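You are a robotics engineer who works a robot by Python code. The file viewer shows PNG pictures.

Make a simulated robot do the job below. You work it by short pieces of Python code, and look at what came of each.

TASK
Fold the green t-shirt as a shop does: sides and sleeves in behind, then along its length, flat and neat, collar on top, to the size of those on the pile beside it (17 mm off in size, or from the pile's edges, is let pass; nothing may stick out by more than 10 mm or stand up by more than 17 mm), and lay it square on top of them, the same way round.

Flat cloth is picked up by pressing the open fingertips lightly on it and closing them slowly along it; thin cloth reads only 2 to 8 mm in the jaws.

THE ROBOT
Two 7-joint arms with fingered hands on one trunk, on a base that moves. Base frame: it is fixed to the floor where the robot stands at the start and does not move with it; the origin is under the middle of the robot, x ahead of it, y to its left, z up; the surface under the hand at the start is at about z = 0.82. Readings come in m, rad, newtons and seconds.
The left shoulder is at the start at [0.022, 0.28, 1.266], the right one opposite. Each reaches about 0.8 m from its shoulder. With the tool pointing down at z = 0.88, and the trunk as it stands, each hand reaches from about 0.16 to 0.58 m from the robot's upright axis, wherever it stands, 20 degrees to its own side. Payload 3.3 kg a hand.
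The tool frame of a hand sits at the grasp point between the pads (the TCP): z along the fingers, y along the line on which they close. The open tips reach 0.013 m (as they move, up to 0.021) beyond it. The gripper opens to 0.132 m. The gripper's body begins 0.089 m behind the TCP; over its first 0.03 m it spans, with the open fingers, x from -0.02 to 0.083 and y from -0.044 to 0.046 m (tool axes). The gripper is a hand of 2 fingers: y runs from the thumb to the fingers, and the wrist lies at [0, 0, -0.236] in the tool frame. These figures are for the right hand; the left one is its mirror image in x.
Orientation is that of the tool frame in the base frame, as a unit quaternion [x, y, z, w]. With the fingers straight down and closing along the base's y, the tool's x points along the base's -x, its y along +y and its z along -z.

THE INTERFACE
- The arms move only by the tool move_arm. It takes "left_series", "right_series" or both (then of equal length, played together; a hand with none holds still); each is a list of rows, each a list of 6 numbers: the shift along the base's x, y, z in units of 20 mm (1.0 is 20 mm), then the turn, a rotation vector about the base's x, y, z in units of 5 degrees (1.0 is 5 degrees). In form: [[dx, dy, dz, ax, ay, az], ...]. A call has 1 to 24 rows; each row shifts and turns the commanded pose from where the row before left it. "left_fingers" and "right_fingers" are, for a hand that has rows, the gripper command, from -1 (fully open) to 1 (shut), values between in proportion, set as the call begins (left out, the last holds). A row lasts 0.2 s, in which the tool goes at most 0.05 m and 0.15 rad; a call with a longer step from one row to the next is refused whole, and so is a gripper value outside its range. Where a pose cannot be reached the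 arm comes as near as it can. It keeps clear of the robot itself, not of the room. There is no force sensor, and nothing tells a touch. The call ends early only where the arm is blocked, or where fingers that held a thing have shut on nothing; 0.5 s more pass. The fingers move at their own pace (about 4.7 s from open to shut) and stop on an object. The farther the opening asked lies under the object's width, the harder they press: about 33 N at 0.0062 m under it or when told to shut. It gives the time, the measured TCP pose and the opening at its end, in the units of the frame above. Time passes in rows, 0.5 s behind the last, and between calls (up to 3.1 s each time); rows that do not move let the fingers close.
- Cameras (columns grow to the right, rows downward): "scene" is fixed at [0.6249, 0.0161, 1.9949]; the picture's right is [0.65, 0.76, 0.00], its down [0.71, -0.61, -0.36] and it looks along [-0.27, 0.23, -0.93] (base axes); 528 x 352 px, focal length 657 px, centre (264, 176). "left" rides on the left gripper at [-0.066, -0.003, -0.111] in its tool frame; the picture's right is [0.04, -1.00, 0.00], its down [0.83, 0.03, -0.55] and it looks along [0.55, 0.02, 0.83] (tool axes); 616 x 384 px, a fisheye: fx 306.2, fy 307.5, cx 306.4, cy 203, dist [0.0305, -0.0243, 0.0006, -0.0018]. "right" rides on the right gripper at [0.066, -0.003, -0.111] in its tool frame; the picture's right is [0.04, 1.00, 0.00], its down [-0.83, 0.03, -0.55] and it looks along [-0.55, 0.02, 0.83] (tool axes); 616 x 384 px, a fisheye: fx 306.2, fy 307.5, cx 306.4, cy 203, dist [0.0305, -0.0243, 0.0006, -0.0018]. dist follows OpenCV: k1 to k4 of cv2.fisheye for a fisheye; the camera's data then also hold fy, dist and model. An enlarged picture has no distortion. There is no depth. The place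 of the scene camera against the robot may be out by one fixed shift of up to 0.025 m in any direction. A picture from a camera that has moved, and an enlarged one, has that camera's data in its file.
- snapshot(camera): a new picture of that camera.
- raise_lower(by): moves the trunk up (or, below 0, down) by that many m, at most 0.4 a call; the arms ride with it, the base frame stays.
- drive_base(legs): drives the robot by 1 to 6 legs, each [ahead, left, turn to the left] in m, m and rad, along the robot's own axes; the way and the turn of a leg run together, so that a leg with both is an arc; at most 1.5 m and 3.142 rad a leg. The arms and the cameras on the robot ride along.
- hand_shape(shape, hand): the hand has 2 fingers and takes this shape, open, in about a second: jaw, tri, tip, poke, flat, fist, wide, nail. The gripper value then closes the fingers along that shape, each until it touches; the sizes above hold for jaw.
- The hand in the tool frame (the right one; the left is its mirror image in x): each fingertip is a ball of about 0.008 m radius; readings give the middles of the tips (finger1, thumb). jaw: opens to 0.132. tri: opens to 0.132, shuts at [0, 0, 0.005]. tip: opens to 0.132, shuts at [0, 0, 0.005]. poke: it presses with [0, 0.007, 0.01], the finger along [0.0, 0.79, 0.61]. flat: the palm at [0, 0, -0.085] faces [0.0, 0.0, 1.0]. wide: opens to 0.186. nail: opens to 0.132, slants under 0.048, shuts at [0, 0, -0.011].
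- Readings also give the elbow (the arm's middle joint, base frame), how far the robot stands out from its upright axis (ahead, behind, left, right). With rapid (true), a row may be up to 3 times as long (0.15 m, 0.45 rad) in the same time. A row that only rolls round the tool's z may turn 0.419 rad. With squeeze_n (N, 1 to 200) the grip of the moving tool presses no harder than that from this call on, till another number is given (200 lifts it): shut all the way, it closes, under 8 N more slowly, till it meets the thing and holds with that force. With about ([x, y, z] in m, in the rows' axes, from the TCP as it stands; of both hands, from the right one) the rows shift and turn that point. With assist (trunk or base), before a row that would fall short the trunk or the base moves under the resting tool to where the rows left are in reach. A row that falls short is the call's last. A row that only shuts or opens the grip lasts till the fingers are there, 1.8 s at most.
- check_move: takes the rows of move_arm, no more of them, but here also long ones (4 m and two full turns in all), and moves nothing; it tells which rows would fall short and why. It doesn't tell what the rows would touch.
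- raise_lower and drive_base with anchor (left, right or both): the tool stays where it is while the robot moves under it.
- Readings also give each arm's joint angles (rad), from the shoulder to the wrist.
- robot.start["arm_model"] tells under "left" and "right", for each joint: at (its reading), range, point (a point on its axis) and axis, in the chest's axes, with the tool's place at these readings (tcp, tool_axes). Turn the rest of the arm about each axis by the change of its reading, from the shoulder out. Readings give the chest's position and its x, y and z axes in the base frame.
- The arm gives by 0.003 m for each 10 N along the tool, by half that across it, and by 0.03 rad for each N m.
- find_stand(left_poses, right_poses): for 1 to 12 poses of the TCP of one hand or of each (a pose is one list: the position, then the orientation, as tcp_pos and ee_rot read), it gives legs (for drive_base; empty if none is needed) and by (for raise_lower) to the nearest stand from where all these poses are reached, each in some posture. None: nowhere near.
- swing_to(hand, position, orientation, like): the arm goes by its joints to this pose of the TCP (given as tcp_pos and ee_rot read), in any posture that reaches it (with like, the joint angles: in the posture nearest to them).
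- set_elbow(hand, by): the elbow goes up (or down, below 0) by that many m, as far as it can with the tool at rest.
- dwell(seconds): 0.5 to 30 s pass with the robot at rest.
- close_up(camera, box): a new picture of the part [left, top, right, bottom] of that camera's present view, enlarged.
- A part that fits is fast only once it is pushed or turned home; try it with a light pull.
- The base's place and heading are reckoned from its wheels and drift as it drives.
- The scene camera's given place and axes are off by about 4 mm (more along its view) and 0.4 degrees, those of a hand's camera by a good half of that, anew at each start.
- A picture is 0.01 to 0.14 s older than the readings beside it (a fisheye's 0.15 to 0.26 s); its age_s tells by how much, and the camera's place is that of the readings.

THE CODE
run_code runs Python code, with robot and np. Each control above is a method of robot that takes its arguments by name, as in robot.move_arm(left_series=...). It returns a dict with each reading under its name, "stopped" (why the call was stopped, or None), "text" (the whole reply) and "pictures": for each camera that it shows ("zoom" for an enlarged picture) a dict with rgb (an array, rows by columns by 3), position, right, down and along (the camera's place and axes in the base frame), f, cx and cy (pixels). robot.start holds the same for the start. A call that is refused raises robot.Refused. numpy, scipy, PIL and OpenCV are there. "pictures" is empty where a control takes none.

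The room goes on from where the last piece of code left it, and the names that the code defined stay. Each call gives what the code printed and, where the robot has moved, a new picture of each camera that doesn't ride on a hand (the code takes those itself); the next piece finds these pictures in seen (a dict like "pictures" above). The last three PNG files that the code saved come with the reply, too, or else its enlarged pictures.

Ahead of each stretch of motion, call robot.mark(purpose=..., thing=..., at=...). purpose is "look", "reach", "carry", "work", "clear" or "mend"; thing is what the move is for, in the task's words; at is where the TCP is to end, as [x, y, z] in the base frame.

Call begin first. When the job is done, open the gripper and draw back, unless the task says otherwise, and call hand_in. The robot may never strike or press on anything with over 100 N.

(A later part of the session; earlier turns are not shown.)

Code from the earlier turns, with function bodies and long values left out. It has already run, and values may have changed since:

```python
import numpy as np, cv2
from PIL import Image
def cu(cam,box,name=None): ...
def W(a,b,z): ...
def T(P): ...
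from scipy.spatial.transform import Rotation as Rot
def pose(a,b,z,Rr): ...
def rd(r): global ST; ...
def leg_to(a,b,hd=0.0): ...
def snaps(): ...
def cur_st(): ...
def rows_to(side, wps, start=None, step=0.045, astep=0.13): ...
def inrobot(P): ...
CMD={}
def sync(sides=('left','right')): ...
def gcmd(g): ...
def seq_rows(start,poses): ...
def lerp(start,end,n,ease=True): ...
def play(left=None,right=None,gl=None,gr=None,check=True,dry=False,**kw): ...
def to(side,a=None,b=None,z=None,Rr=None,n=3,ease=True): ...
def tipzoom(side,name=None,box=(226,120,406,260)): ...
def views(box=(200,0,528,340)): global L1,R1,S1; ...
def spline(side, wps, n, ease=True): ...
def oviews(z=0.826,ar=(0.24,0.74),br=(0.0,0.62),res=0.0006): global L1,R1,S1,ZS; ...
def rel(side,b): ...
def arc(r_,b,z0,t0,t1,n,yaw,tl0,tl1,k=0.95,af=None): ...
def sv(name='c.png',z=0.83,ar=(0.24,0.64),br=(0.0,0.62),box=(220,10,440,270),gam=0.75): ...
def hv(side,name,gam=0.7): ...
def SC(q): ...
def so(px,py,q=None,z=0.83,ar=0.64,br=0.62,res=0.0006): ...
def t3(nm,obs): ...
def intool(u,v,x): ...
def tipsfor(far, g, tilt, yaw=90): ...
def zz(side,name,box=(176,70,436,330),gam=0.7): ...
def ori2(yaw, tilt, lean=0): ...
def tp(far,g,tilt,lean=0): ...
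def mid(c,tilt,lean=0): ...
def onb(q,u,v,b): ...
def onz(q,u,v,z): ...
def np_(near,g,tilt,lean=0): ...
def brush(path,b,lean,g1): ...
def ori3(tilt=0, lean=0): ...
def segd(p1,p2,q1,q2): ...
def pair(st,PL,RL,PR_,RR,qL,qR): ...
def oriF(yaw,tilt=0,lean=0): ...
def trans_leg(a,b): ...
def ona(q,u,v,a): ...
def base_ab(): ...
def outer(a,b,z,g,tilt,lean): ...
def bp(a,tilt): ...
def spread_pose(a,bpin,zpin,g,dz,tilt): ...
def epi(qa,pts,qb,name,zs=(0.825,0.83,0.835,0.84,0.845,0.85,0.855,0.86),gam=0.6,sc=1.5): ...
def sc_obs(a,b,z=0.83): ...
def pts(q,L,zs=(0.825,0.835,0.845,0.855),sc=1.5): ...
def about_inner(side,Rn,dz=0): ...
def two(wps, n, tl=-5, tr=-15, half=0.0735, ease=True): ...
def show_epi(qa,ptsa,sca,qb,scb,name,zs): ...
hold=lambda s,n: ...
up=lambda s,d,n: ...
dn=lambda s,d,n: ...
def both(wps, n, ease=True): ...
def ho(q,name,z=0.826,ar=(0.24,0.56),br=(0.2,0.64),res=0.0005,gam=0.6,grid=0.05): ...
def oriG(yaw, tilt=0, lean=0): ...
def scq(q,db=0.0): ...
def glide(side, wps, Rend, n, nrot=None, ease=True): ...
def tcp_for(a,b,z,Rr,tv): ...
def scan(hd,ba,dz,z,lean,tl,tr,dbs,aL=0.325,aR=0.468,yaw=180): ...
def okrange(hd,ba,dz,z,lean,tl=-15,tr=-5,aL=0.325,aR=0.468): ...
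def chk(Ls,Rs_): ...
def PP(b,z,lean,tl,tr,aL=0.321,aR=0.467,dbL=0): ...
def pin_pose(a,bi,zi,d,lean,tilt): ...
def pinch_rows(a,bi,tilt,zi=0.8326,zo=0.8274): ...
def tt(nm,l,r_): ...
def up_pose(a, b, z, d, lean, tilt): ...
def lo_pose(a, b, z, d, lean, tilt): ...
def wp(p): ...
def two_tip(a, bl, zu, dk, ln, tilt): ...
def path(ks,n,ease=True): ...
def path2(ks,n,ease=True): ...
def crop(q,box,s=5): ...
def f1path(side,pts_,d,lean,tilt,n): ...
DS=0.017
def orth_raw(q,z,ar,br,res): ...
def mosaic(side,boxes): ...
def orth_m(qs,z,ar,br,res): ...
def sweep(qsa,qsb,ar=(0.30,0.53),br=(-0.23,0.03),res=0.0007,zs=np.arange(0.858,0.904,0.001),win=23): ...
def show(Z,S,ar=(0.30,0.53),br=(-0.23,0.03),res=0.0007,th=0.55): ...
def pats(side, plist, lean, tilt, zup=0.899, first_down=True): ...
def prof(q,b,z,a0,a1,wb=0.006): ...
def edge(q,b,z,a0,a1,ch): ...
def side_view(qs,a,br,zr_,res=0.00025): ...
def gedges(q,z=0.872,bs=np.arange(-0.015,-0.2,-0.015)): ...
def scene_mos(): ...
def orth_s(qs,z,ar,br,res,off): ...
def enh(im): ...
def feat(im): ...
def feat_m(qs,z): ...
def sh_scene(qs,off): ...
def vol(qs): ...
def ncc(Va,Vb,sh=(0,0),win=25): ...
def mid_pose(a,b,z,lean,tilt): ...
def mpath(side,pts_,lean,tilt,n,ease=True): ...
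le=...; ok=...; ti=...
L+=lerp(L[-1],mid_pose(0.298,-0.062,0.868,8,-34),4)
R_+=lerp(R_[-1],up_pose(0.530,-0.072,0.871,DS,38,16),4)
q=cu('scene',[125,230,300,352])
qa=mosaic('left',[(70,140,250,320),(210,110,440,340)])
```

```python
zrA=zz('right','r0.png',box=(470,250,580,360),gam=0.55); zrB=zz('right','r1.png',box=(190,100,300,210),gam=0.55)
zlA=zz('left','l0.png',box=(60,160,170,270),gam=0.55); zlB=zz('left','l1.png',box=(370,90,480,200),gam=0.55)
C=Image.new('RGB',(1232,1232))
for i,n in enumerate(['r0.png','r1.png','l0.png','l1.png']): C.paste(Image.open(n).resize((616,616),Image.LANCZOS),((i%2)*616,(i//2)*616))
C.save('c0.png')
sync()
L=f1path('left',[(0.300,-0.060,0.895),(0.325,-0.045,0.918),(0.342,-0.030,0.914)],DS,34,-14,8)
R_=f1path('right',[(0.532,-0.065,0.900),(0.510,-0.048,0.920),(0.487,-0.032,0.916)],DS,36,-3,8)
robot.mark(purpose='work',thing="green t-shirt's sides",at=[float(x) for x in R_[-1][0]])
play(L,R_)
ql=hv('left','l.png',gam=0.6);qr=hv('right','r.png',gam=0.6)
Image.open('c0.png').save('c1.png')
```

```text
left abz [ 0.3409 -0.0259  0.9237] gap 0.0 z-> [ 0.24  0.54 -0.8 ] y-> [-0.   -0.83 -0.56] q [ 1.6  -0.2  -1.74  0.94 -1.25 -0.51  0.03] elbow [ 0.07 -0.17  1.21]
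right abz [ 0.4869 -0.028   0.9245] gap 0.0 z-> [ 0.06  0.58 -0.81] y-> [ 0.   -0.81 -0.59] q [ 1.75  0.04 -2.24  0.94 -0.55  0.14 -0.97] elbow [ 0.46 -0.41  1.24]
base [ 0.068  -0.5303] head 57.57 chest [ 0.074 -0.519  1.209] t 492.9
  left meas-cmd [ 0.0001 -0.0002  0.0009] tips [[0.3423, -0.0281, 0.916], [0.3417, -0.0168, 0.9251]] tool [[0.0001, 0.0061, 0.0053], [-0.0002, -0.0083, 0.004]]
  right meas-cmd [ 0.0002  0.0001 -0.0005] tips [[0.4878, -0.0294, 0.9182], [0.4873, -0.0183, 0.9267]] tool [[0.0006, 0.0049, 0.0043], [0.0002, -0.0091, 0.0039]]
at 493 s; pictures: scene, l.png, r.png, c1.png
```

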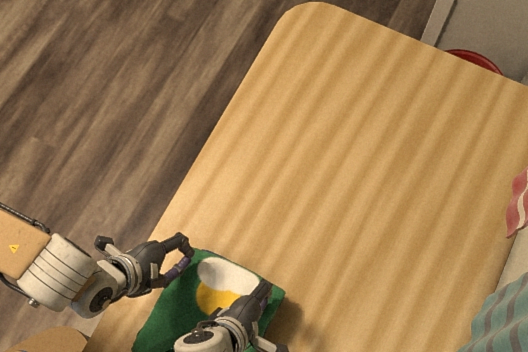

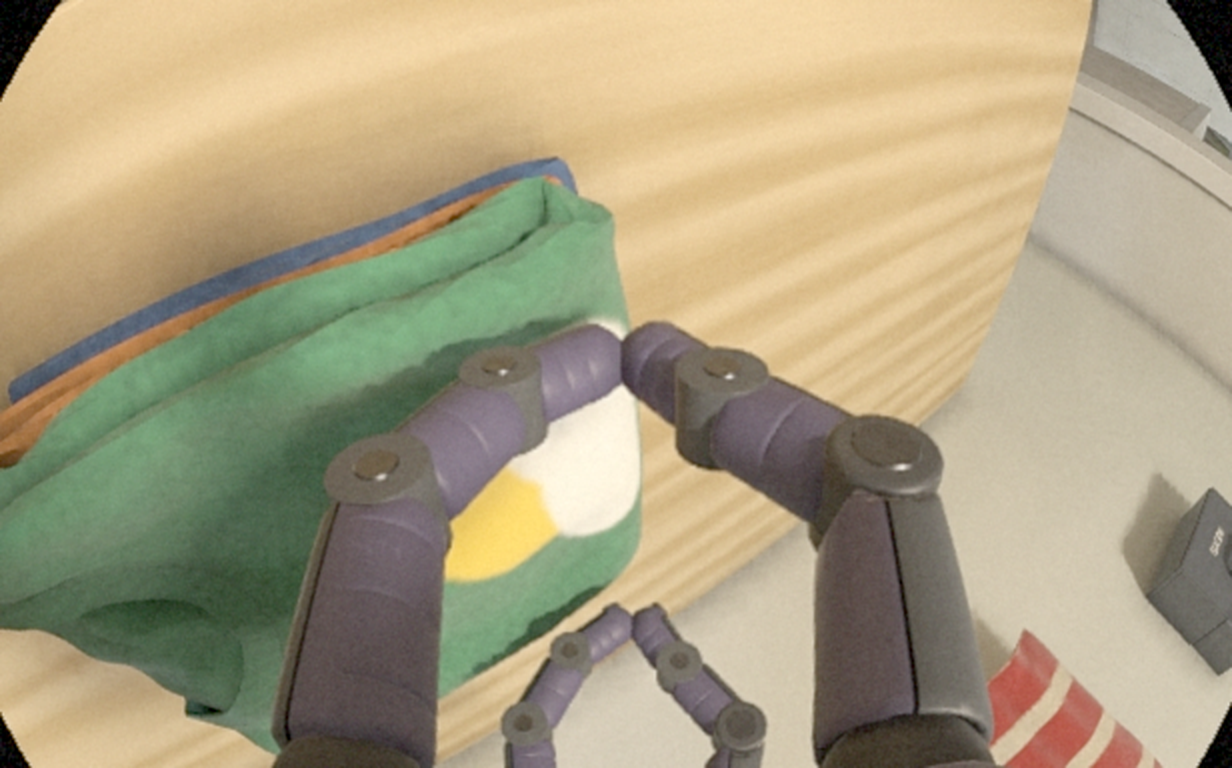

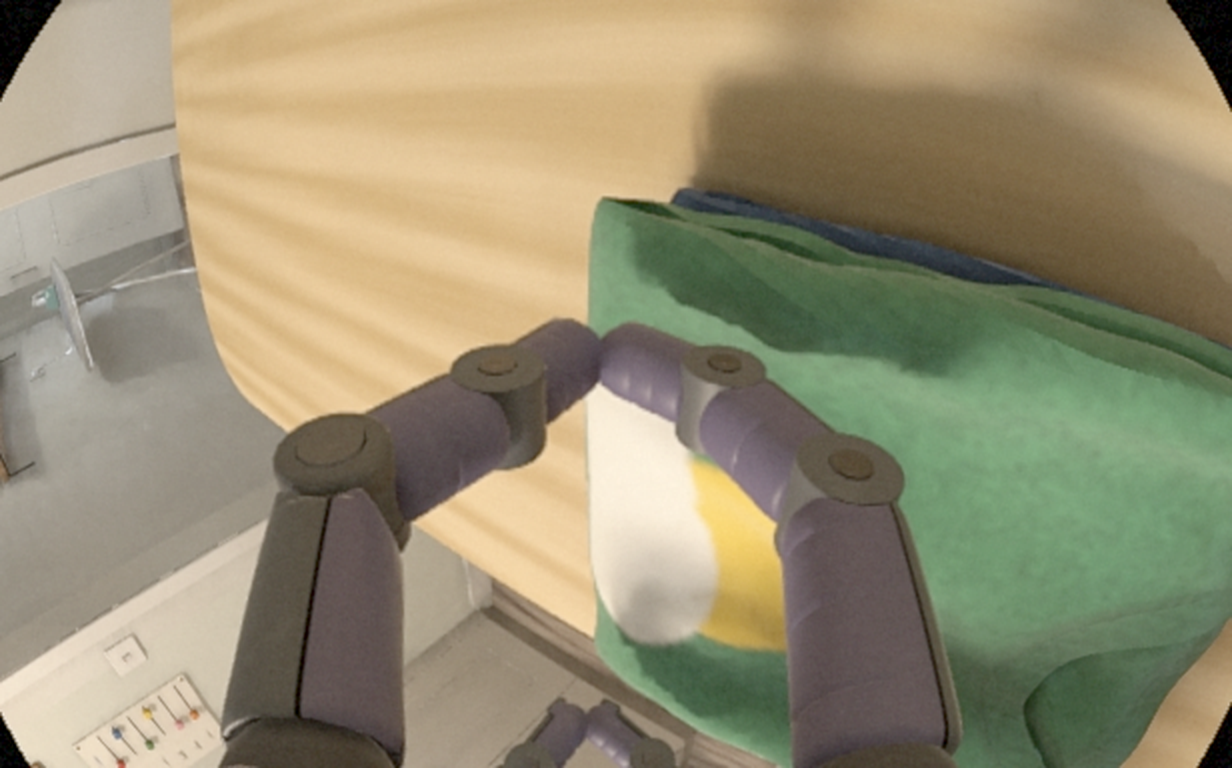

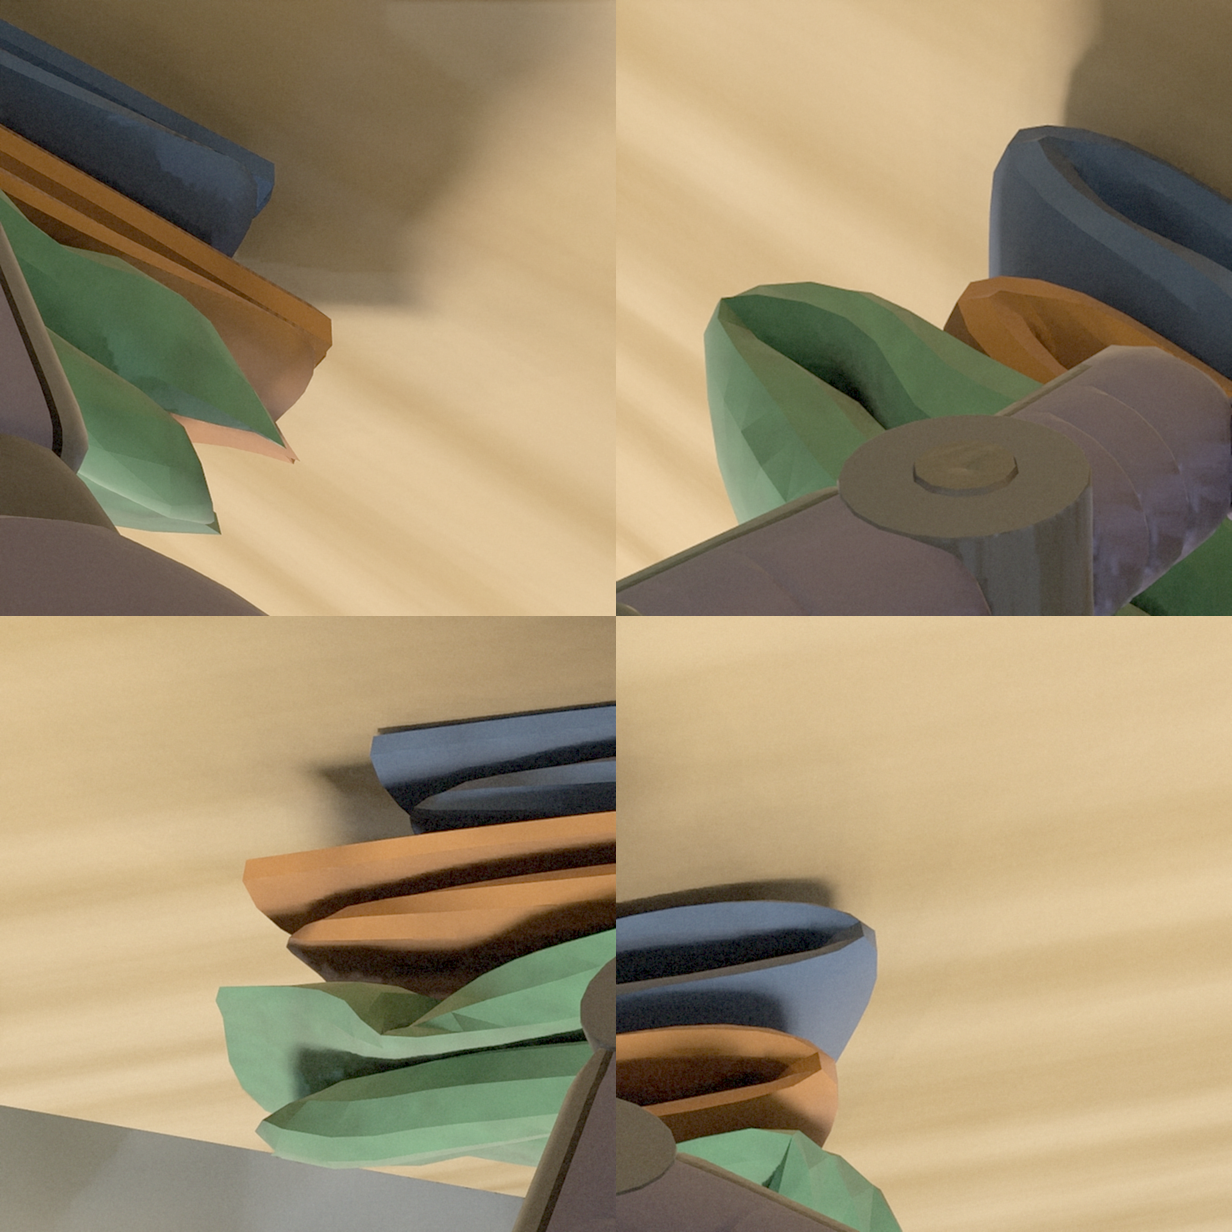

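```python
t3('orange near fold',[(zlB,204,437),(ql,556/2,180/2)])
t3('blue near fold',[(zlB,248,306),(ql,556/2,159/2)])
t3('green near fold low',[(zlB,175,514),(ql,541/2,178/2)])
t3('blue near hem',[(zlA,372,124),(ql,10/2,385/2)])
t3('blue far fold',[(zrB,409,132),(qr,682/2,190/2)])
t3('green far fold',[(zrB,106,298),(qr,604/2,198/2)])
print('orange far fold',[onz(zrB,355,283,z).tolist() for z in (0.845,0.85,0.855)])
print('orange far hem',[onz(zrA,331,322,z).tolist() for z in (0.84,0.845,0.85)])
print('orange near hem',[onz(zlA,246,246,z).tolist() for z in (0.84,0.8425,0.845,0.85)])
print('green near hem',[onz(zlA,218,372,z).tolist() for z in (0.86,0.865,0.87)])
print('green far hem',[onz(zrA,283,444,z).tolist() for z in (0.865,0.87,0.875)])
print('green far shoulder',[onz(zrA,180,420,z).tolist() for z in (0.875,0.88,0.885)])
print('green near shoulder',[onz(zlA,258,515,z).tolist() for z in (0.88,0.885,0.89)])
qb=mosaic('right',[(280,70,440,230),(430,100,616,286)])
Image.fromarray((255*(orth_m(qb,0.876,(0.46,0.54),(-0.2,0.03),0.0002)/255)**0.6).astype(np.uint8)).save('r.png'); print(T(qr['position']))
```

```text
orange near fold [0.3336 0.0046 0.8505] [0.0003 0.0003]
blue near fold [0.3373 0.0172 0.8298] [0.0006 0.0006]
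green near fold low [ 0.3234 -0.0069  0.8648] [0.0002 0.0002]
blue near hem [ 0.3296 -0.1799  0.8207] [0.0001 0.0001]
blue far fold [0.5096 0.01   0.8331] [0.0004 0.0004]
green far fold [0.5133 0.0074 0.8816] [0.0004 0.0004]
orange far fold [[0.4926, 0.0104, 0.845], [0.4987, 0.0043, 0.85], [0.5049, -0.0018, 0.855]]
orange far hem [[0.4929, -0.2035, 0.84], [0.4988, -0.1998, 0.845], [0.5046, -0.1961, 0.85]]
orange near hem [[0.3289, -0.1968, 0.84], [0.3247, -0.193, 0.8425], [0.3204, -0.1893, 0.845], [0.3118, -0.1818, 0.85]]
green near hem [[0.33, -0.1986, 0.86], [0.3188, -0.1888, 0.865], [0.3076, -0.179, 0.87]]
green far hem [[0.4912, -0.2, 0.865], [0.4988, -0.1954, 0.87], [0.5064, -0.1908, 0.875]]
green far shoulder [[0.4964, -0.184, 0.875], [0.5046, -0.1799, 0.88], [0.5129, -0.1757, 0.885]]
green near shoulder [[0.3398, -0.1972, 0.88], [0.3228, -0.1834, 0.885], [0.3058, -0.1695, 0.89]]
[ 0.5457338  -0.09271633  1.0184    ]
at 493 s; pictures: r.png
```

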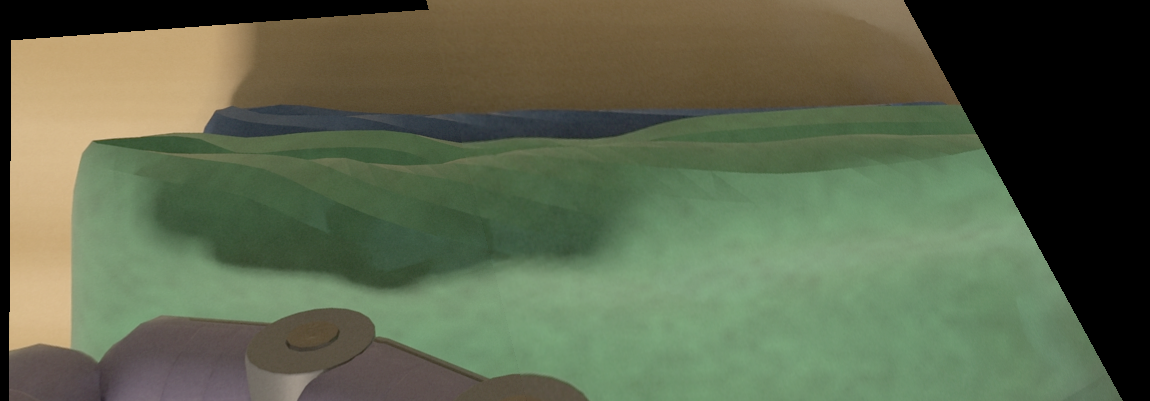

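```python
def pats2(side,plist,lean,tilt,zup=0.906,inw=0.0):
    out=[]; cur=CMD[side]
    for i,(a,b,z) in enumerate(plist):
        dn=up_pose(a,b,z,DS,lean,tilt); hi=up_pose(a-inw,b,zup,DS,lean,tilt)
        t0=T(cur[0]); t1=T(hi[0]); rv=(dn[1]*cur[1].inv()).as_rotvec(); Rk=lambda s:Rot.from_rotvec(rv*s)*cur[1]
        if t0[2]<t1[2]-0.01:
            p1=t0+(t1-t0)*np.array([0.0,0.05,0.75]); p2=t0+(t1-t0)*np.array([0.5,0.55,1.0])+np.array([0,0,0.003])
            out+=[(W(*p1),Rk(0.3)),(W(*p2),Rk(0.7))]
        p3=t1+np.array([0,0,-0.002]); mid=(T(dn[0])+p3)/2; mid[2]-=0.004
        out+=[(W(*p3),dn[1]),(W(*mid),dn[1]),dn,dn]; cur=dn
    return out
L=pats2('left',[(0.342,-0.022,0.874),(0.342,-0.058,0.873)],34,-14,inw=0.004)
R_=pats2('right',[(0.492,-0.022,0.874),(0.492,-0.058,0.873)],36,-3,inw=-0.004)
# then up, and on to the far side's bulge by the hem
L+=lerp(L[-1],up_pose(0.341,-0.060,0.905,DS,34,-14),2,ease=False); R_+=lerp(R_[-1],up_pose(0.493,-0.060,0.905,DS,36,-3),2,ease=False)
L+=lerp(L[-1],up_pose(0.338,-0.092,0.912,DS,34,-14),3); R_+=lerp(R_[-1],up_pose(0.533,-0.105,0.908,DS,37,10),3)
print(len(L),chk(L,R_))
play(L,R_)
gedges(cu('scene',[110,200,320,352]))
ql=hv('left','l.png',gam=0.6);qr=hv('right','r.png',gam=0.6)
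qa=mosaic('left',[(200,200,384,384),(300,170,440,310)])
Image.fromarray(side_view(qa,0.495,(-0.22,0.03),(0.87,0.92))).save('c.png')
```

```text
15 OK
left abz [ 0.3368 -0.0877  0.9217] gap 0.0 z-> [ 0.25  0.54 -0.8 ] y-> [ 0.   -0.83 -0.56] q [ 1.59 -0.26 -1.72  1.11 -1.39 -0.58  0.28] elbow [ 0.08 -0.18  1.21]
right abz [ 0.5331 -0.1015  0.9165] gap 0.0 z-> [-0.17  0.59 -0.79] y-> [ 0.  -0.8 -0.6] q [ 1.69  0.44 -2.08  1.16 -0.48  0.25 -1.26] elbow [ 0.55 -0.48  1.23]
base [ 0.068  -0.5303] head 57.57 chest [ 0.074 -0.52   1.214] t 496.4
  left meas-cmd [ 0.     -0.      0.0009] tips [[0.3382, -0.0899, 0.914], [0.3383, -0.0794, 0.9227]] tool [[0.0001, 0.0061, 0.0053], [0.0005, -0.0074, 0.004]]
  right meas-cmd [-0.0008 -0.0003 -0.0005] tips [[0.533, -0.1028, 0.9101], [0.5326, -0.0919, 0.9189]] tool [[0.0006, 0.0049, 0.0043], [0.0002, -0.0091, 0.0039]]
b       -15    -30    -45    -60    -75    -90   -105   -120   -135   -150   -165   -180   -195
near  328.2  324.4  324.2  321.4  320.6  332.2  333.2  331.6  325.4  322.2  322.0  320.0  322.0
far   512.0  510.6  509.8  509.8  510.2  511.0  511.4    nan    nan    nan    nan    nan    nan
at 496 s; pictures: scene, l.png, r.png, c.png
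```

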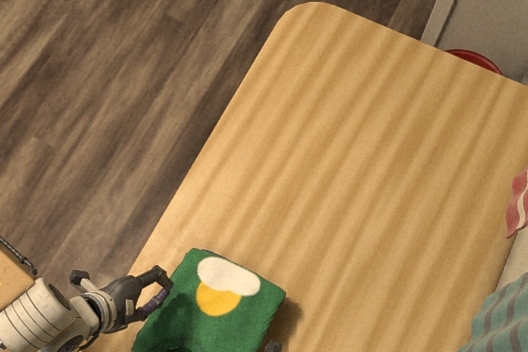

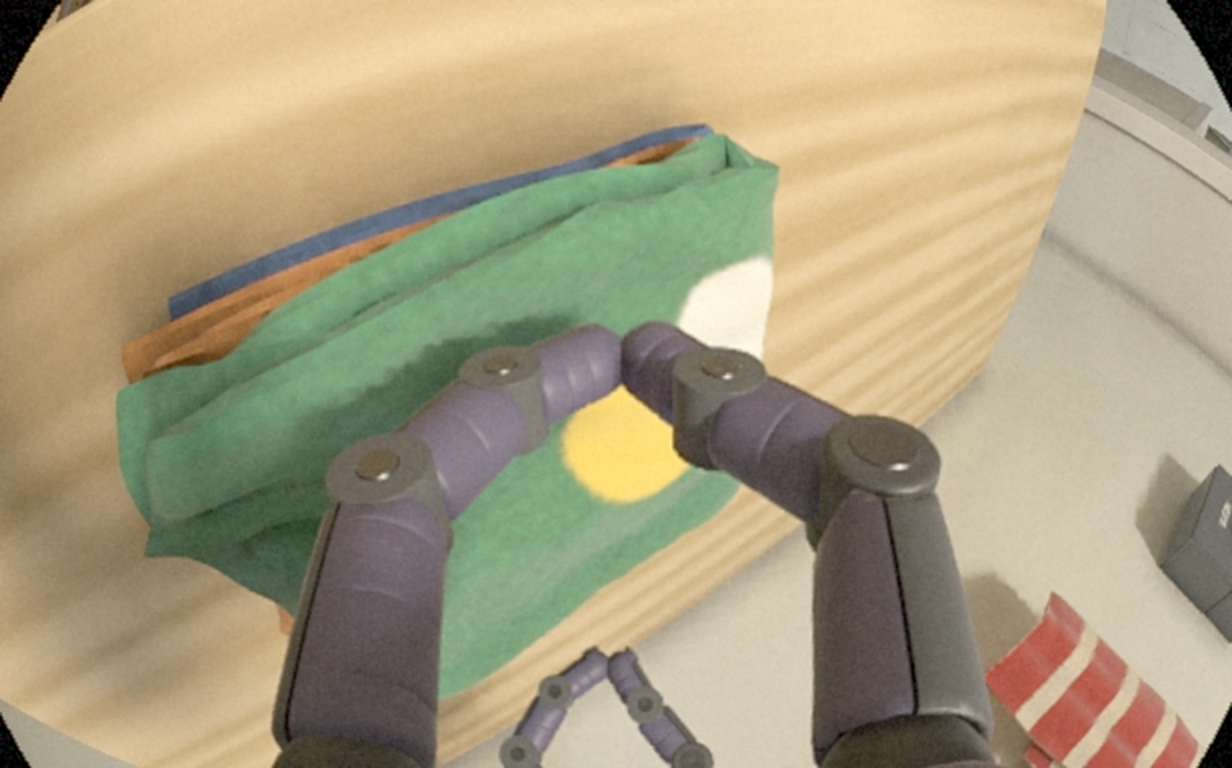

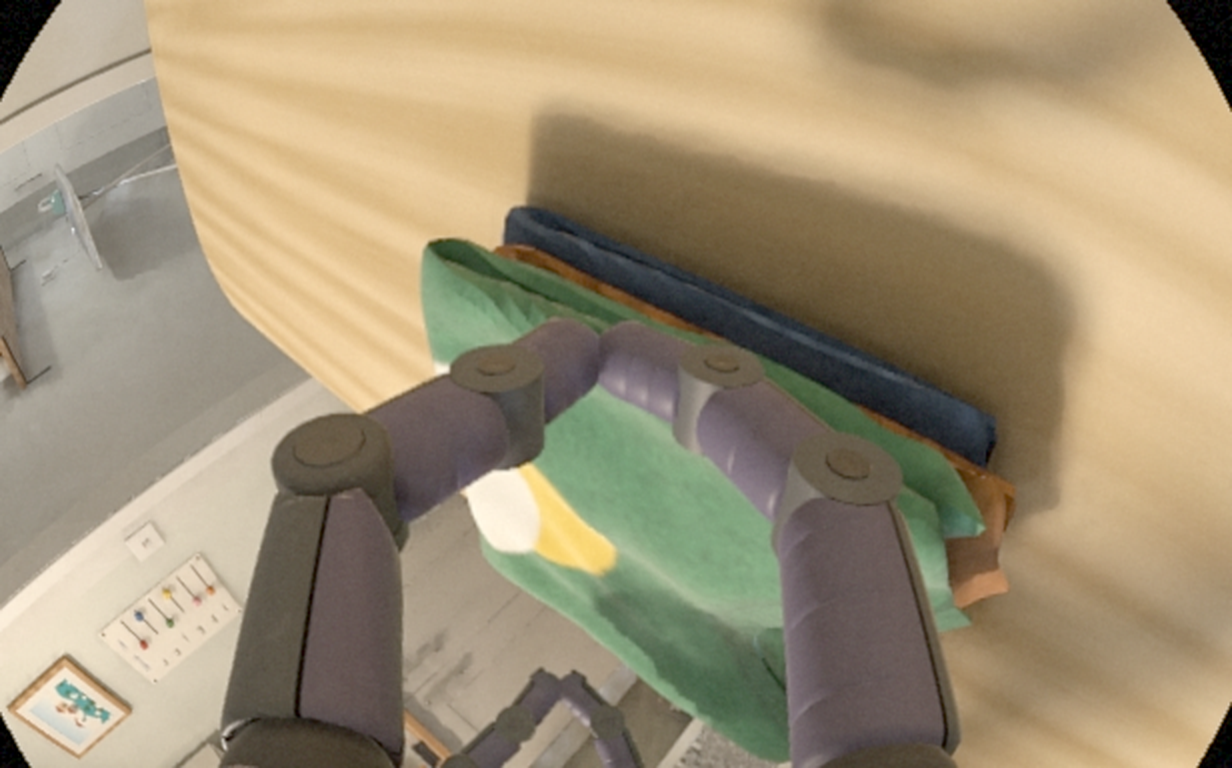

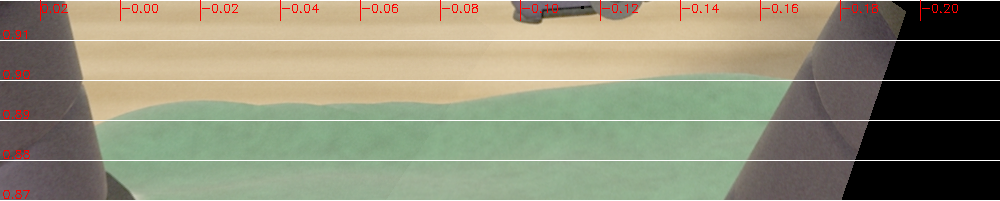

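```python
R_=f1path('right',[(0.536,-0.118,0.885),(0.532,-0.122,0.866),(0.520,-0.122,0.866),(0.507,-0.122,0.868)],DS,37,16,9)
R_+=[R_[-1]]
R_+=lerp(R_[-1],up_pose(0.528,-0.122,0.872,DS,37,16),3)
robot.mark(purpose='work',thing="green t-shirt's far side",at=[float(x) for x in R_[8][0]])
play(None,R_)
gedges(cu('scene',[110,200,320,352]))
qr=hv('right','r.png',gam=0.6)
q=cu('scene',[125,230,300,352]); Image.fromarray((255*(q['rgb']/255.)**0.6).astype(np.uint8)).resize((1225,854),Image.LANCZOS).save('c.png')
qa=mosaic('left',[(200,200,384,384),(300,170,440,310)])
Image.fromarray(side_view(qa,0.495,(-0.22,0.03),(0.87,0.92))).save('l.png')
```

```text
left abz [ 0.3371 -0.0881  0.9216] gap 0.0 z-> [ 0.24  0.54 -0.8 ] y-> [-0.   -0.83 -0.56] q [ 1.59 -0.26 -1.72  1.11 -1.39 -0.57  0.28] elbow [ 0.08 -0.18  1.21]
right abz [ 0.5289 -0.118   0.8808] gap 0.0 z-> [-0.27  0.58 -0.77] y-> [-0.  -0.8 -0.6] q [ 1.58  0.47 -2.08  1.09 -0.4   0.37 -1.33] elbow [ 0.55 -0.49  1.2 ]
base [ 0.068  -0.5303] head 57.57 chest [ 0.075 -0.52   1.214] t 500.1
  right meas-cmd [-0.0005  0.0001 -0.0002] tips [[0.5283, -0.1193, 0.8744], [0.5281, -0.1084, 0.8832]] tool [[0.0006, 0.0049, 0.0043], [0.0002, -0.0091, 0.0039]]
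b       -15    -30    -45    -60    -75    -90   -105   -120   -135   -150   -165   -180   -195
near  328.2  324.6  324.2  321.4  320.6  332.6  333.6  331.8  326.2  321.6  322.0  319.8  321.8
far   512.2  510.8  510.2  510.2  510.0  510.2  510.0    nan    nan    nan    nan    nan    nan
at 500 s; pictures: scene, r.png, c.png, l.png
```

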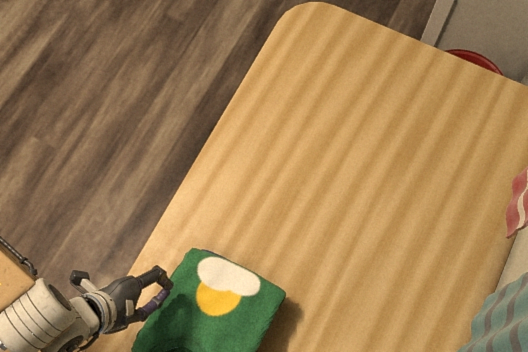

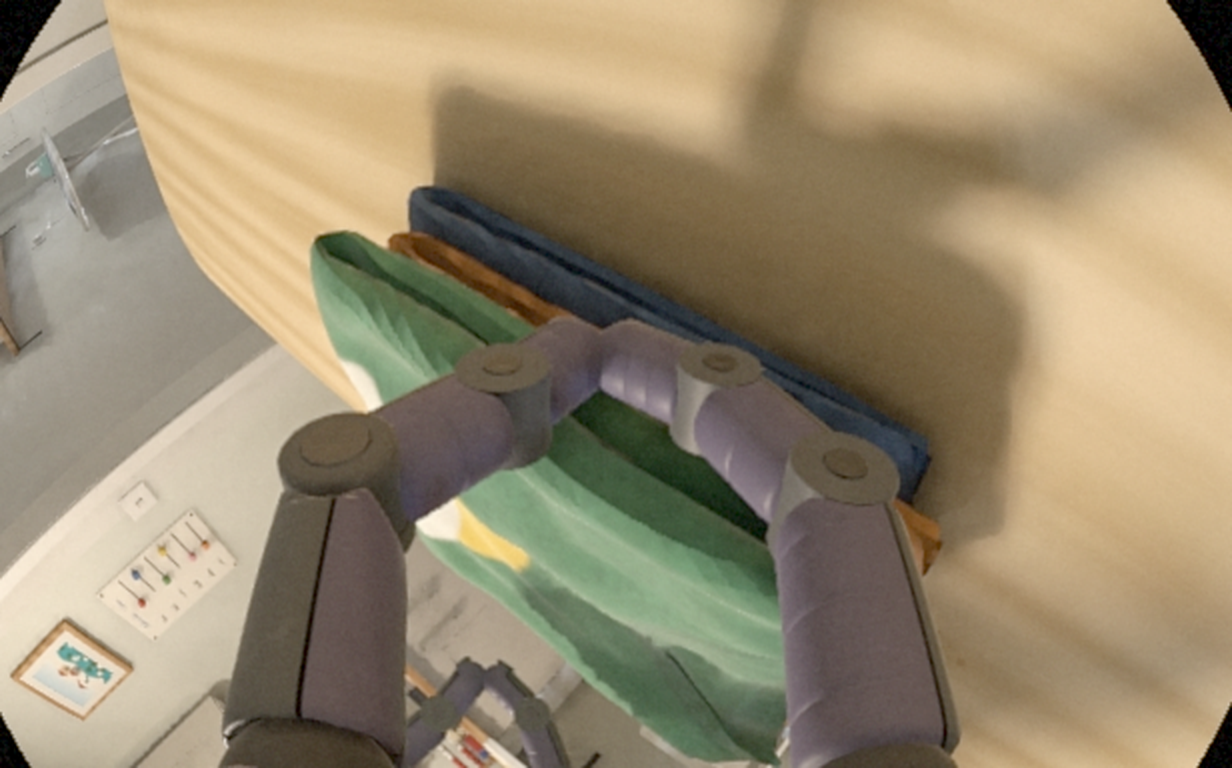

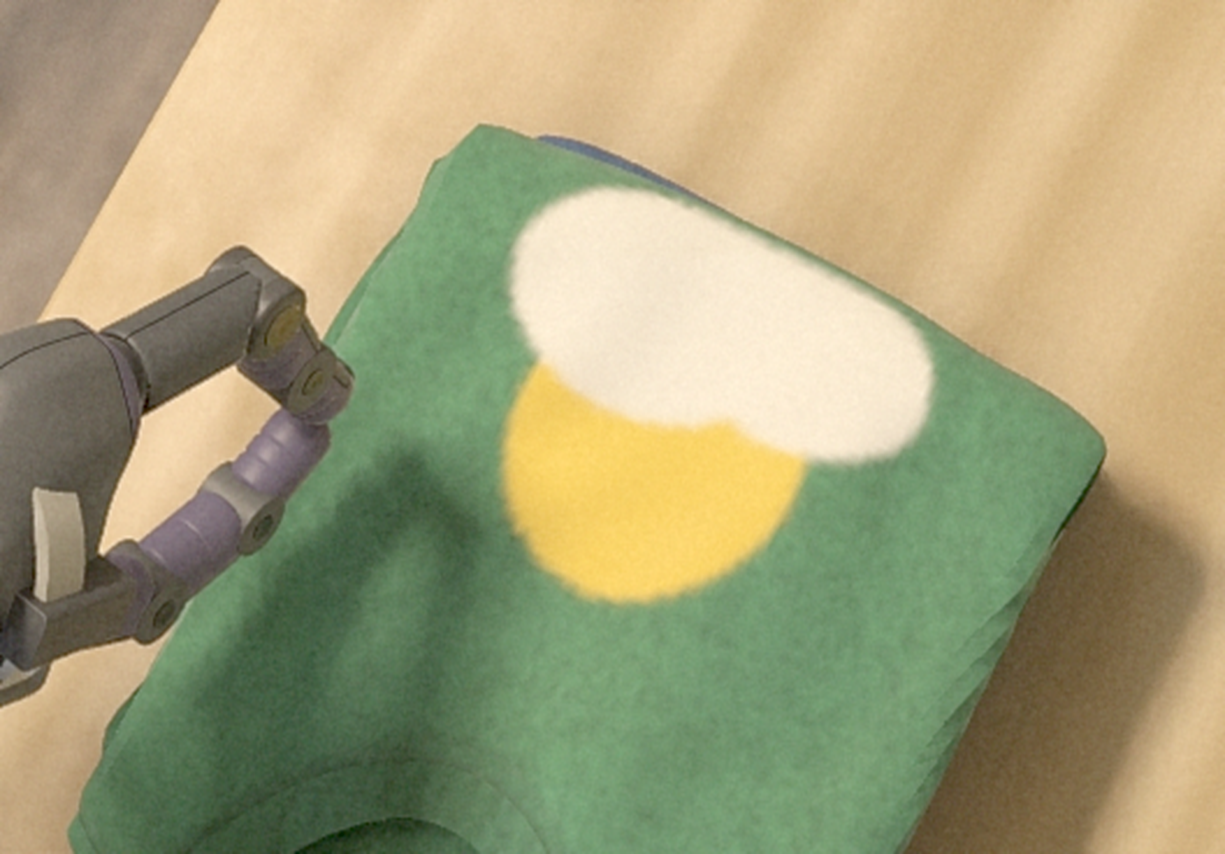

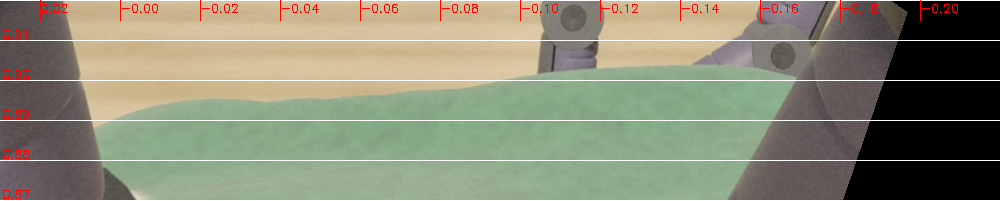

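```python
R0_=f1path('right',[(0.530,-0.124,0.900),(0.512,-0.140,0.914),(0.496,-0.150,0.909)],DS,36,-2,5)
L0_=f1path('left',[(0.338,-0.158,0.908)],DS,34,-16,5)
sv_=dict(CMD); CMD['left']=L0_[-1]; CMD['right']=R0_[-1]
L=pats2('left',[(0.341,-0.158,0.872),(0.341,-0.125,0.872),(0.341,-0.092,0.873)],34,-16,inw=0.003,zup=0.904)[1:]
R_=pats2('right',[(0.493,-0.150,0.872),(0.493,-0.120,0.872),(0.493,-0.090,0.873)],36,-2,inw=-0.004,zup=0.907)[1:]
CMD.update(sv_)
L=L0_+L; R_=R0_+R_
L+=lerp(L[-1],up_pose(0.340,-0.092,0.904,DS,34,-16),2,ease=False); R_+=lerp(R_[-1],up_pose(0.494,-0.090,0.904,DS,36,-2),2,ease=False)
L+=lerp(L[-1],up_pose(0.315,-0.092,0.915,DS,30,-20),2); R_+=lerp(R_[-1],up_pose(0.515,-0.070,0.912,DS,40,0),2)
print(len(L),chk(L,R_))
robot.mark(purpose='work',thing="green t-shirt's sides",at=[float(x) for x in R_[-5][0]])
play(L,R_)
gedges(cu('scene',[110,200,320,352]))
ql=hv('left','l.png',gam=0.6);qr=hv('right','r.png',gam=0.6)
qa=mosaic('left',[(200,200,384,384),(300,170,440,310)])
Image.fromarray(side_view(qa,0.503,(-0.22,0.03),(0.87,0.92))).save('c.png')
```

```text
24 left hand would fall short: row 3, 4, 5 (row 3: the arm would meet the robot's body; short by 0.015 m and 0.0 rad; another posture
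left hand would fall short: row 3, 4, 5 (row 3: the arm would meet the robot's body; short by 0.015 m and 0.0 rad; another posture of the arm reaches the last pose; with assist the robot looks for a place from which the rows are in reach)
left fingertips at the last pose, as now bent (base frame): [[0.326, 0.036, 0.917], [0.321, 0.046, 0.924]]
right fingertips at the last pose, as now bent (base frame): [[0.501, 0.133, 0.914], [0.498, 0.142, 0.923]]
b       -15    -30    -45    -60    -75    -90   -105   -120   -135   -150   -165   -180   -195
near  328.2  324.6  324.2  321.4  320.6  332.4  333.6  331.8  326.2  321.6  322.0  320.0  321.8
far   512.2  511.0  510.2  510.2  510.0  510.0  510.0    nan    nan    nan    nan    nan    nan
at 500 s; pictures: scene, l.png, r.png, c.png
```

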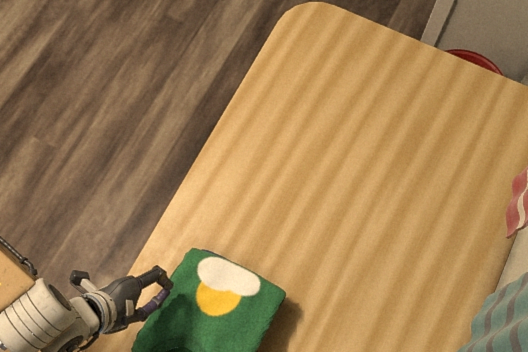

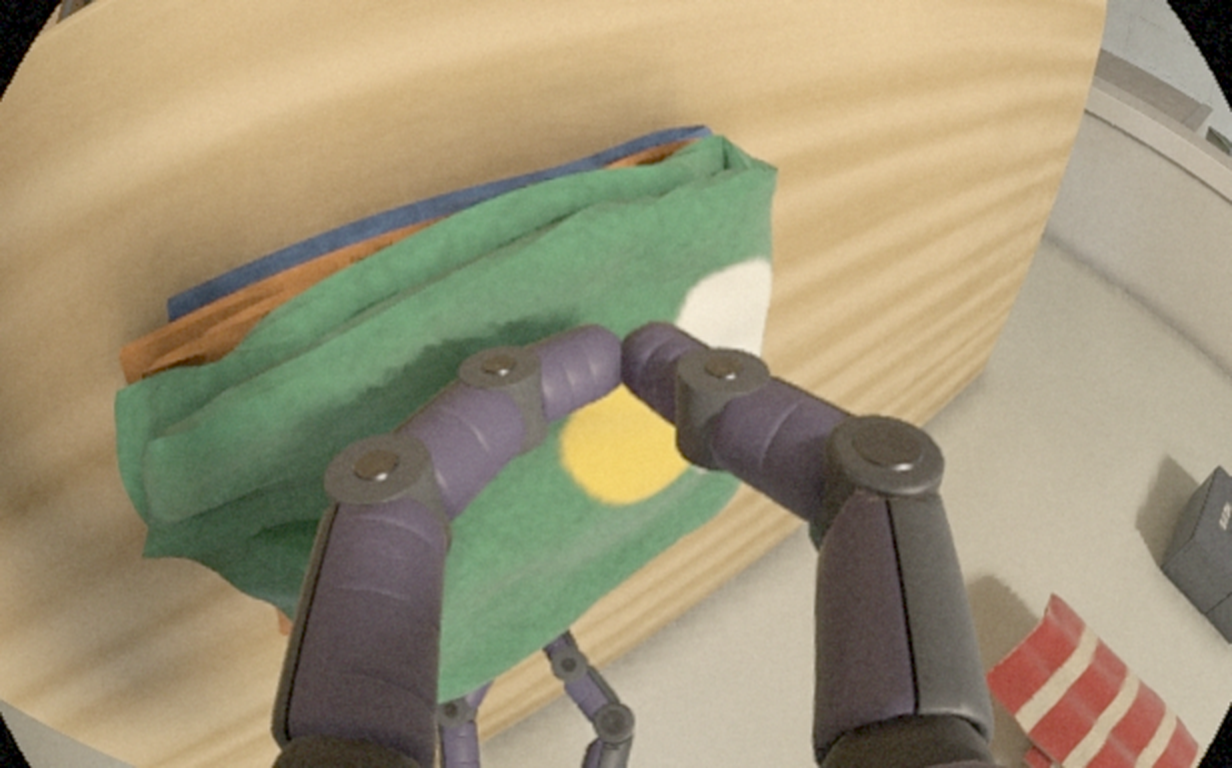

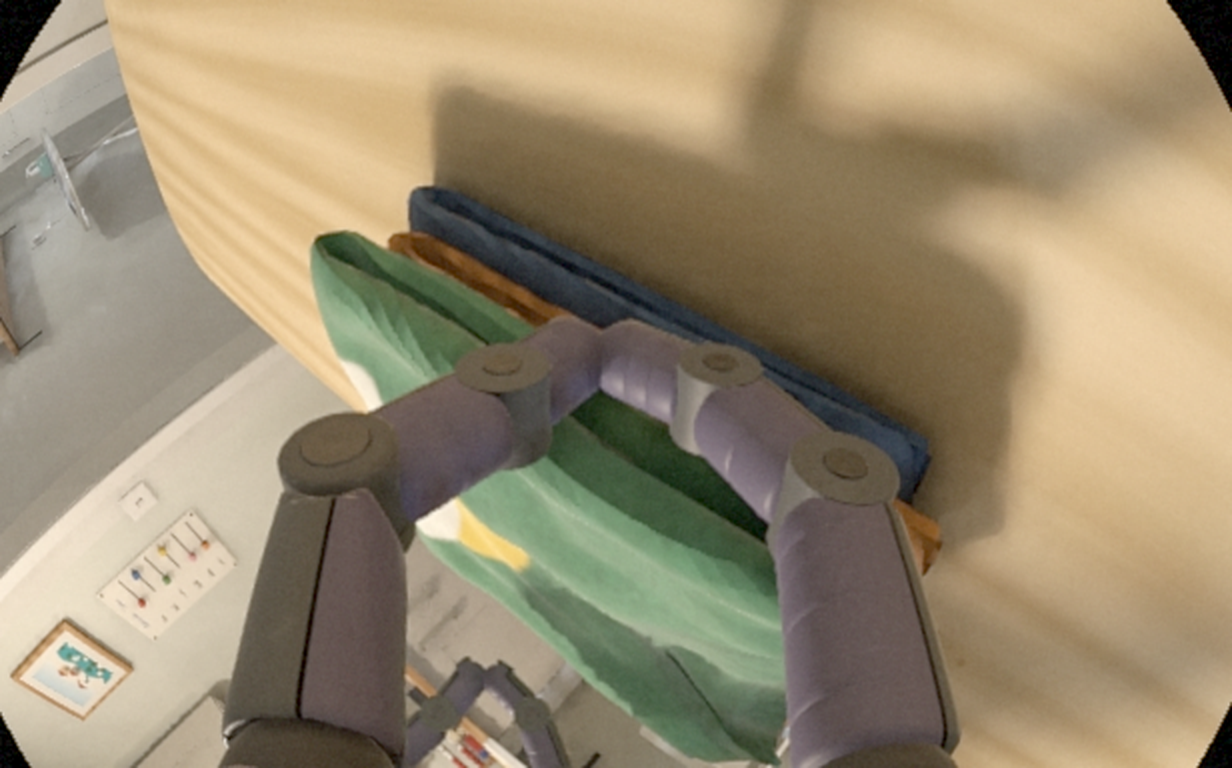

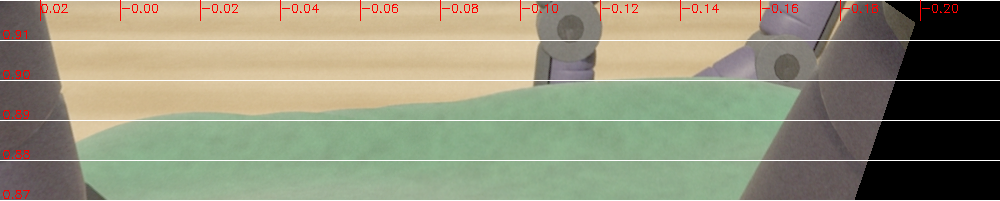

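```python
for le,ti in [(24,-22),(18,-24),(10,-25),(5,-25)]:
    R0_=f1path('right',[(0.530,-0.124,0.900),(0.512,-0.140,0.914),(0.496,-0.150,0.909)],DS,36,-2,5)
    L0_=f1path('left',[(0.338,-0.165,0.908)],DS,le,ti,5)
    sv_=dict(CMD); CMD['left']=L0_[-1]; CMD['right']=R0_[-1]
    L=pats2('left',[(0.341,-0.165,0.873),(0.341,-0.133,0.873),(0.341,-0.100,0.874)],le,ti,inw=0.003,zup=0.904)[1:]
    R_=pats2('right',[(0.493,-0.150,0.872),(0.493,-0.120,0.872),(0.493,-0.090,0.873)],36,-2,inw=-0.004,zup=0.907)[1:]
    CMD.update(sv_)
    L=L0_+L; R_=R0_+R_
    L+=lerp(L[-1],up_pose(0.340,-0.100,0.904,DS,le,ti),2,ease=False); R_+=lerp(R_[-1],up_pose(0.494,-0.090,0.904,DS,36,-2),2,ease=False)
    L+=lerp(L[-1],up_pose(0.305,-0.095,0.912,DS,le,ti-4),2); R_+=lerp(R_[-1],up_pose(0.515,-0.070,0.912,DS,40,0),2)
    c=chk(L,R_); print(le,ti,len(L),c)
    if c=='OK': break
if c=='OK':
    LE,TI=le,ti
    robot.mark(purpose='work',thing="green t-shirt's sides",at=[float(x) for x in R_[-5][0]])
    play(L,R_)
    gedges(cu('scene',[110,200,320,352]))
    ql=hv('left','l.png',gam=0.6);qr=hv('right','r.png',gam=0.6)
    qa=mosaic('left',[(150,200,334,384),(280,170,480,370)])
    Image.fromarray(side_view(qa,0.503,(-0.22,0.03),(0.87,0.92))).save('c.png')
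```

```text
24 -22 24 OK
left abz [ 0.3019 -0.0896  0.9209] gap 0.0 z-> [ 0.44  0.37 -0.82] y-> [-0.   -0.91 -0.41] q [ 1.65  0.11 -1.79  1.63 -1.12 -0.52  0.35] elbow [-0.   -0.11  1.23]
right abz [ 0.5141 -0.0666  0.921 ] gap 0.0 z-> [ 0.01  0.64 -0.77] y-> [-0.   -0.77 -0.64] q [ 1.69  0.32 -2.07  1.2  -0.52 -0.03 -1.15] elbow [ 0.53 -0.45  1.23]
base [ 0.068  -0.5303] head 57.57 chest [ 0.074 -0.52   1.216] t 505.4
  left meas-cmd [-0.0009 -0.0006  0.0013] tips [[0.3043, -0.0933, 0.9141], [0.3041, -0.0815, 0.9208]] tool [[0.0001, 0.0061, 0.0053], [0.0005, -0.0074, 0.004]]
  right meas-cmd [-0.0009  0.0001 -0.0003] tips [[0.5147, -0.0662, 0.9144], [0.5131, -0.0569, 0.9227]] tool [[0.0006, 0.0039, 0.0053], [-0.001, -0.0086, 0.0049]]
b       -15    -30    -45    -60    -75    -90   -105   -120   -135   -150   -165   -180   -195
near  328.0  324.4  324.2  321.6  320.4  320.6  320.8  321.4  322.6  322.8  322.8  319.4  322.2
far   512.6  511.2  510.4  494.4  493.2  491.6  480.2    nan    nan    nan    nan    nan    nan
at 505 s; pictures: scene, l.png, r.png, c.png
```

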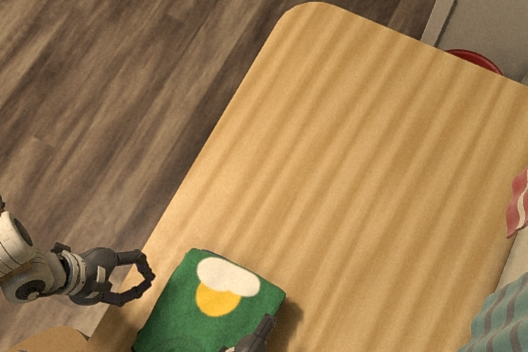

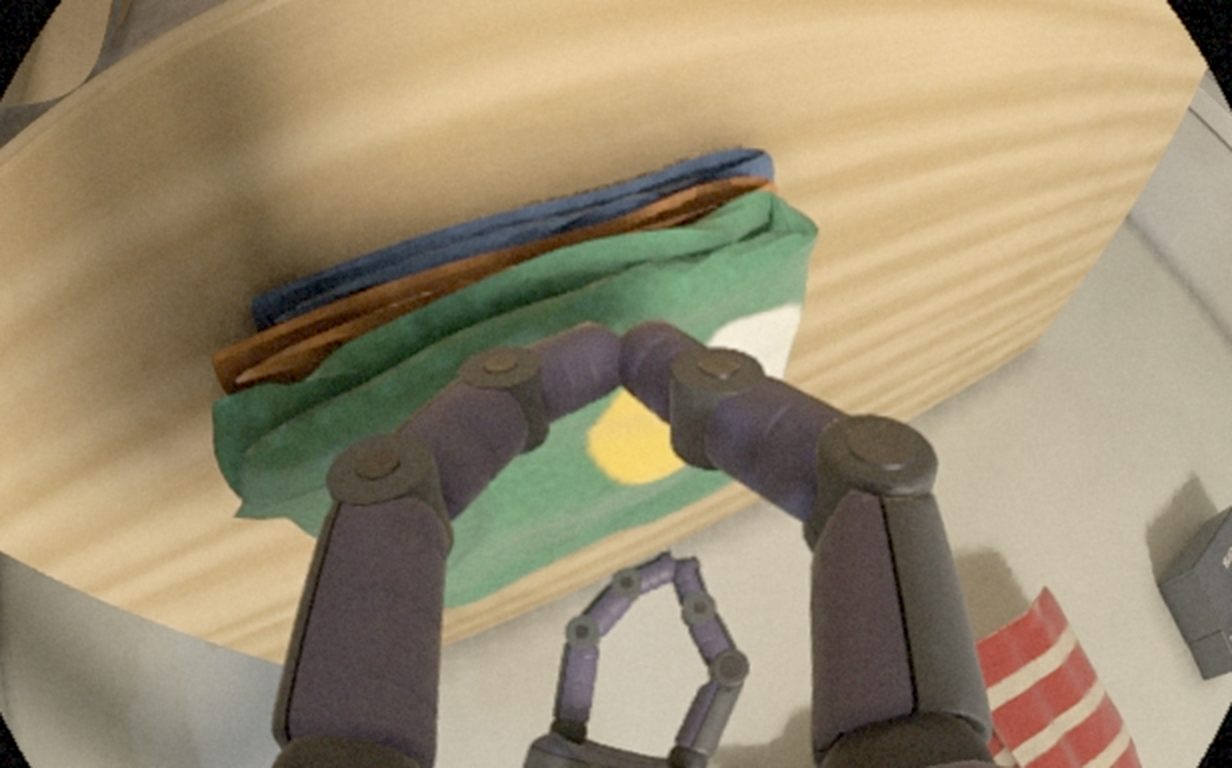

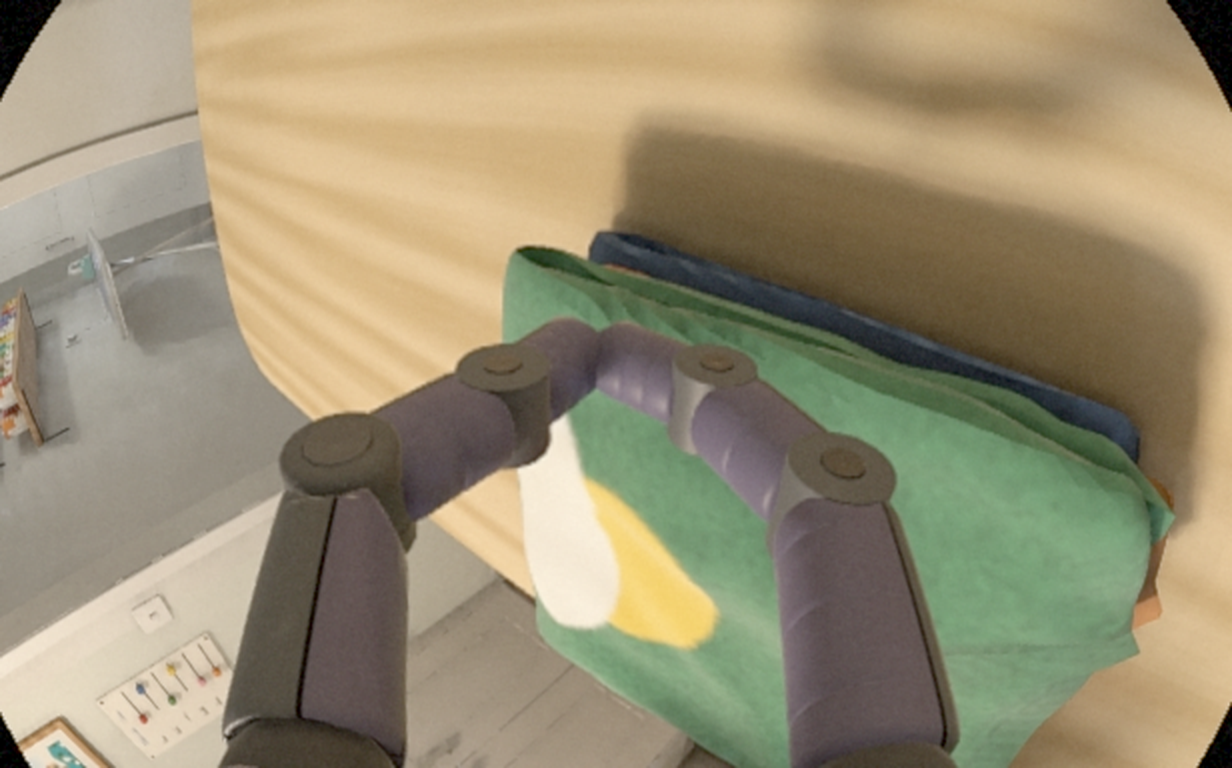

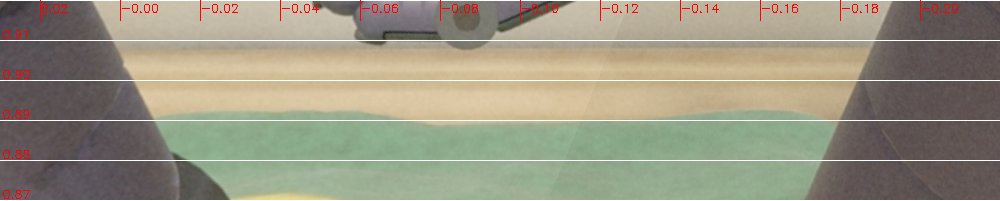

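```python
R_=f1path('right',[(0.530,-0.03,0.900),(0.530,0.006,0.878),(0.521,0.006,0.875),(0.510,0.006,0.875)],DS,46,2,10)
R_+=[R_[-1]]
L=mpath('left',[(0.275,-0.09,0.895),(0.262,-0.088,0.868)],10,-34,8)
print(chk(L+[L[-1]]*3,R_))
robot.mark(purpose='work',thing="green t-shirt's main fold",at=[float(x) for x in R_[-1][0]])
play(L,R_[:-1])
gedges(cu('scene',[110,200,320,352]))
ql=hv('left','l.png',gam=0.6);qr=hv('right','r.png',gam=0.6)
q=cu('scene',[125,230,300,352]); Image.fromarray((255*(q['rgb']/255.)**0.6).astype(np.uint8)).resize((1225,854),Image.LANCZOS).save('c.png')
```

```text
right hand would fall short: row 8 (row 8: joint 3 at its end (1 is at the shoulder); short by 0.007 m and 0.017 rad; another post
right hand would fall short: row 8 (row 8: joint 3 at its end (1 is at the shoulder); short by 0.007 m and 0.017 rad; another posture of the arm reaches the last pose; with assist the robot looks for a place from which the rows are in reach)
left fingertips at the last pose, as now bent (base frame): [[0.278, 0.012, 0.868], [0.272, 0.024, 0.871]]
right fingertips at the last pose, as now bent (base frame): [[0.468, 0.202, 0.878], [0.464, 0.209, 0.887]]
b       -15    -30    -45    -60    -75    -90   -105   -120   -135   -150   -165   -180   -195
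near  328.0  324.4  324.2  321.4  320.6  320.6  320.8  321.4  322.6  322.8  322.8  319.2  322.2
far   512.6  511.4  510.4  494.4  493.2  491.6  480.0    nan    nan    nan    nan    nan    nan
at 505 s; pictures: scene, l.png, r.png, c.png
```

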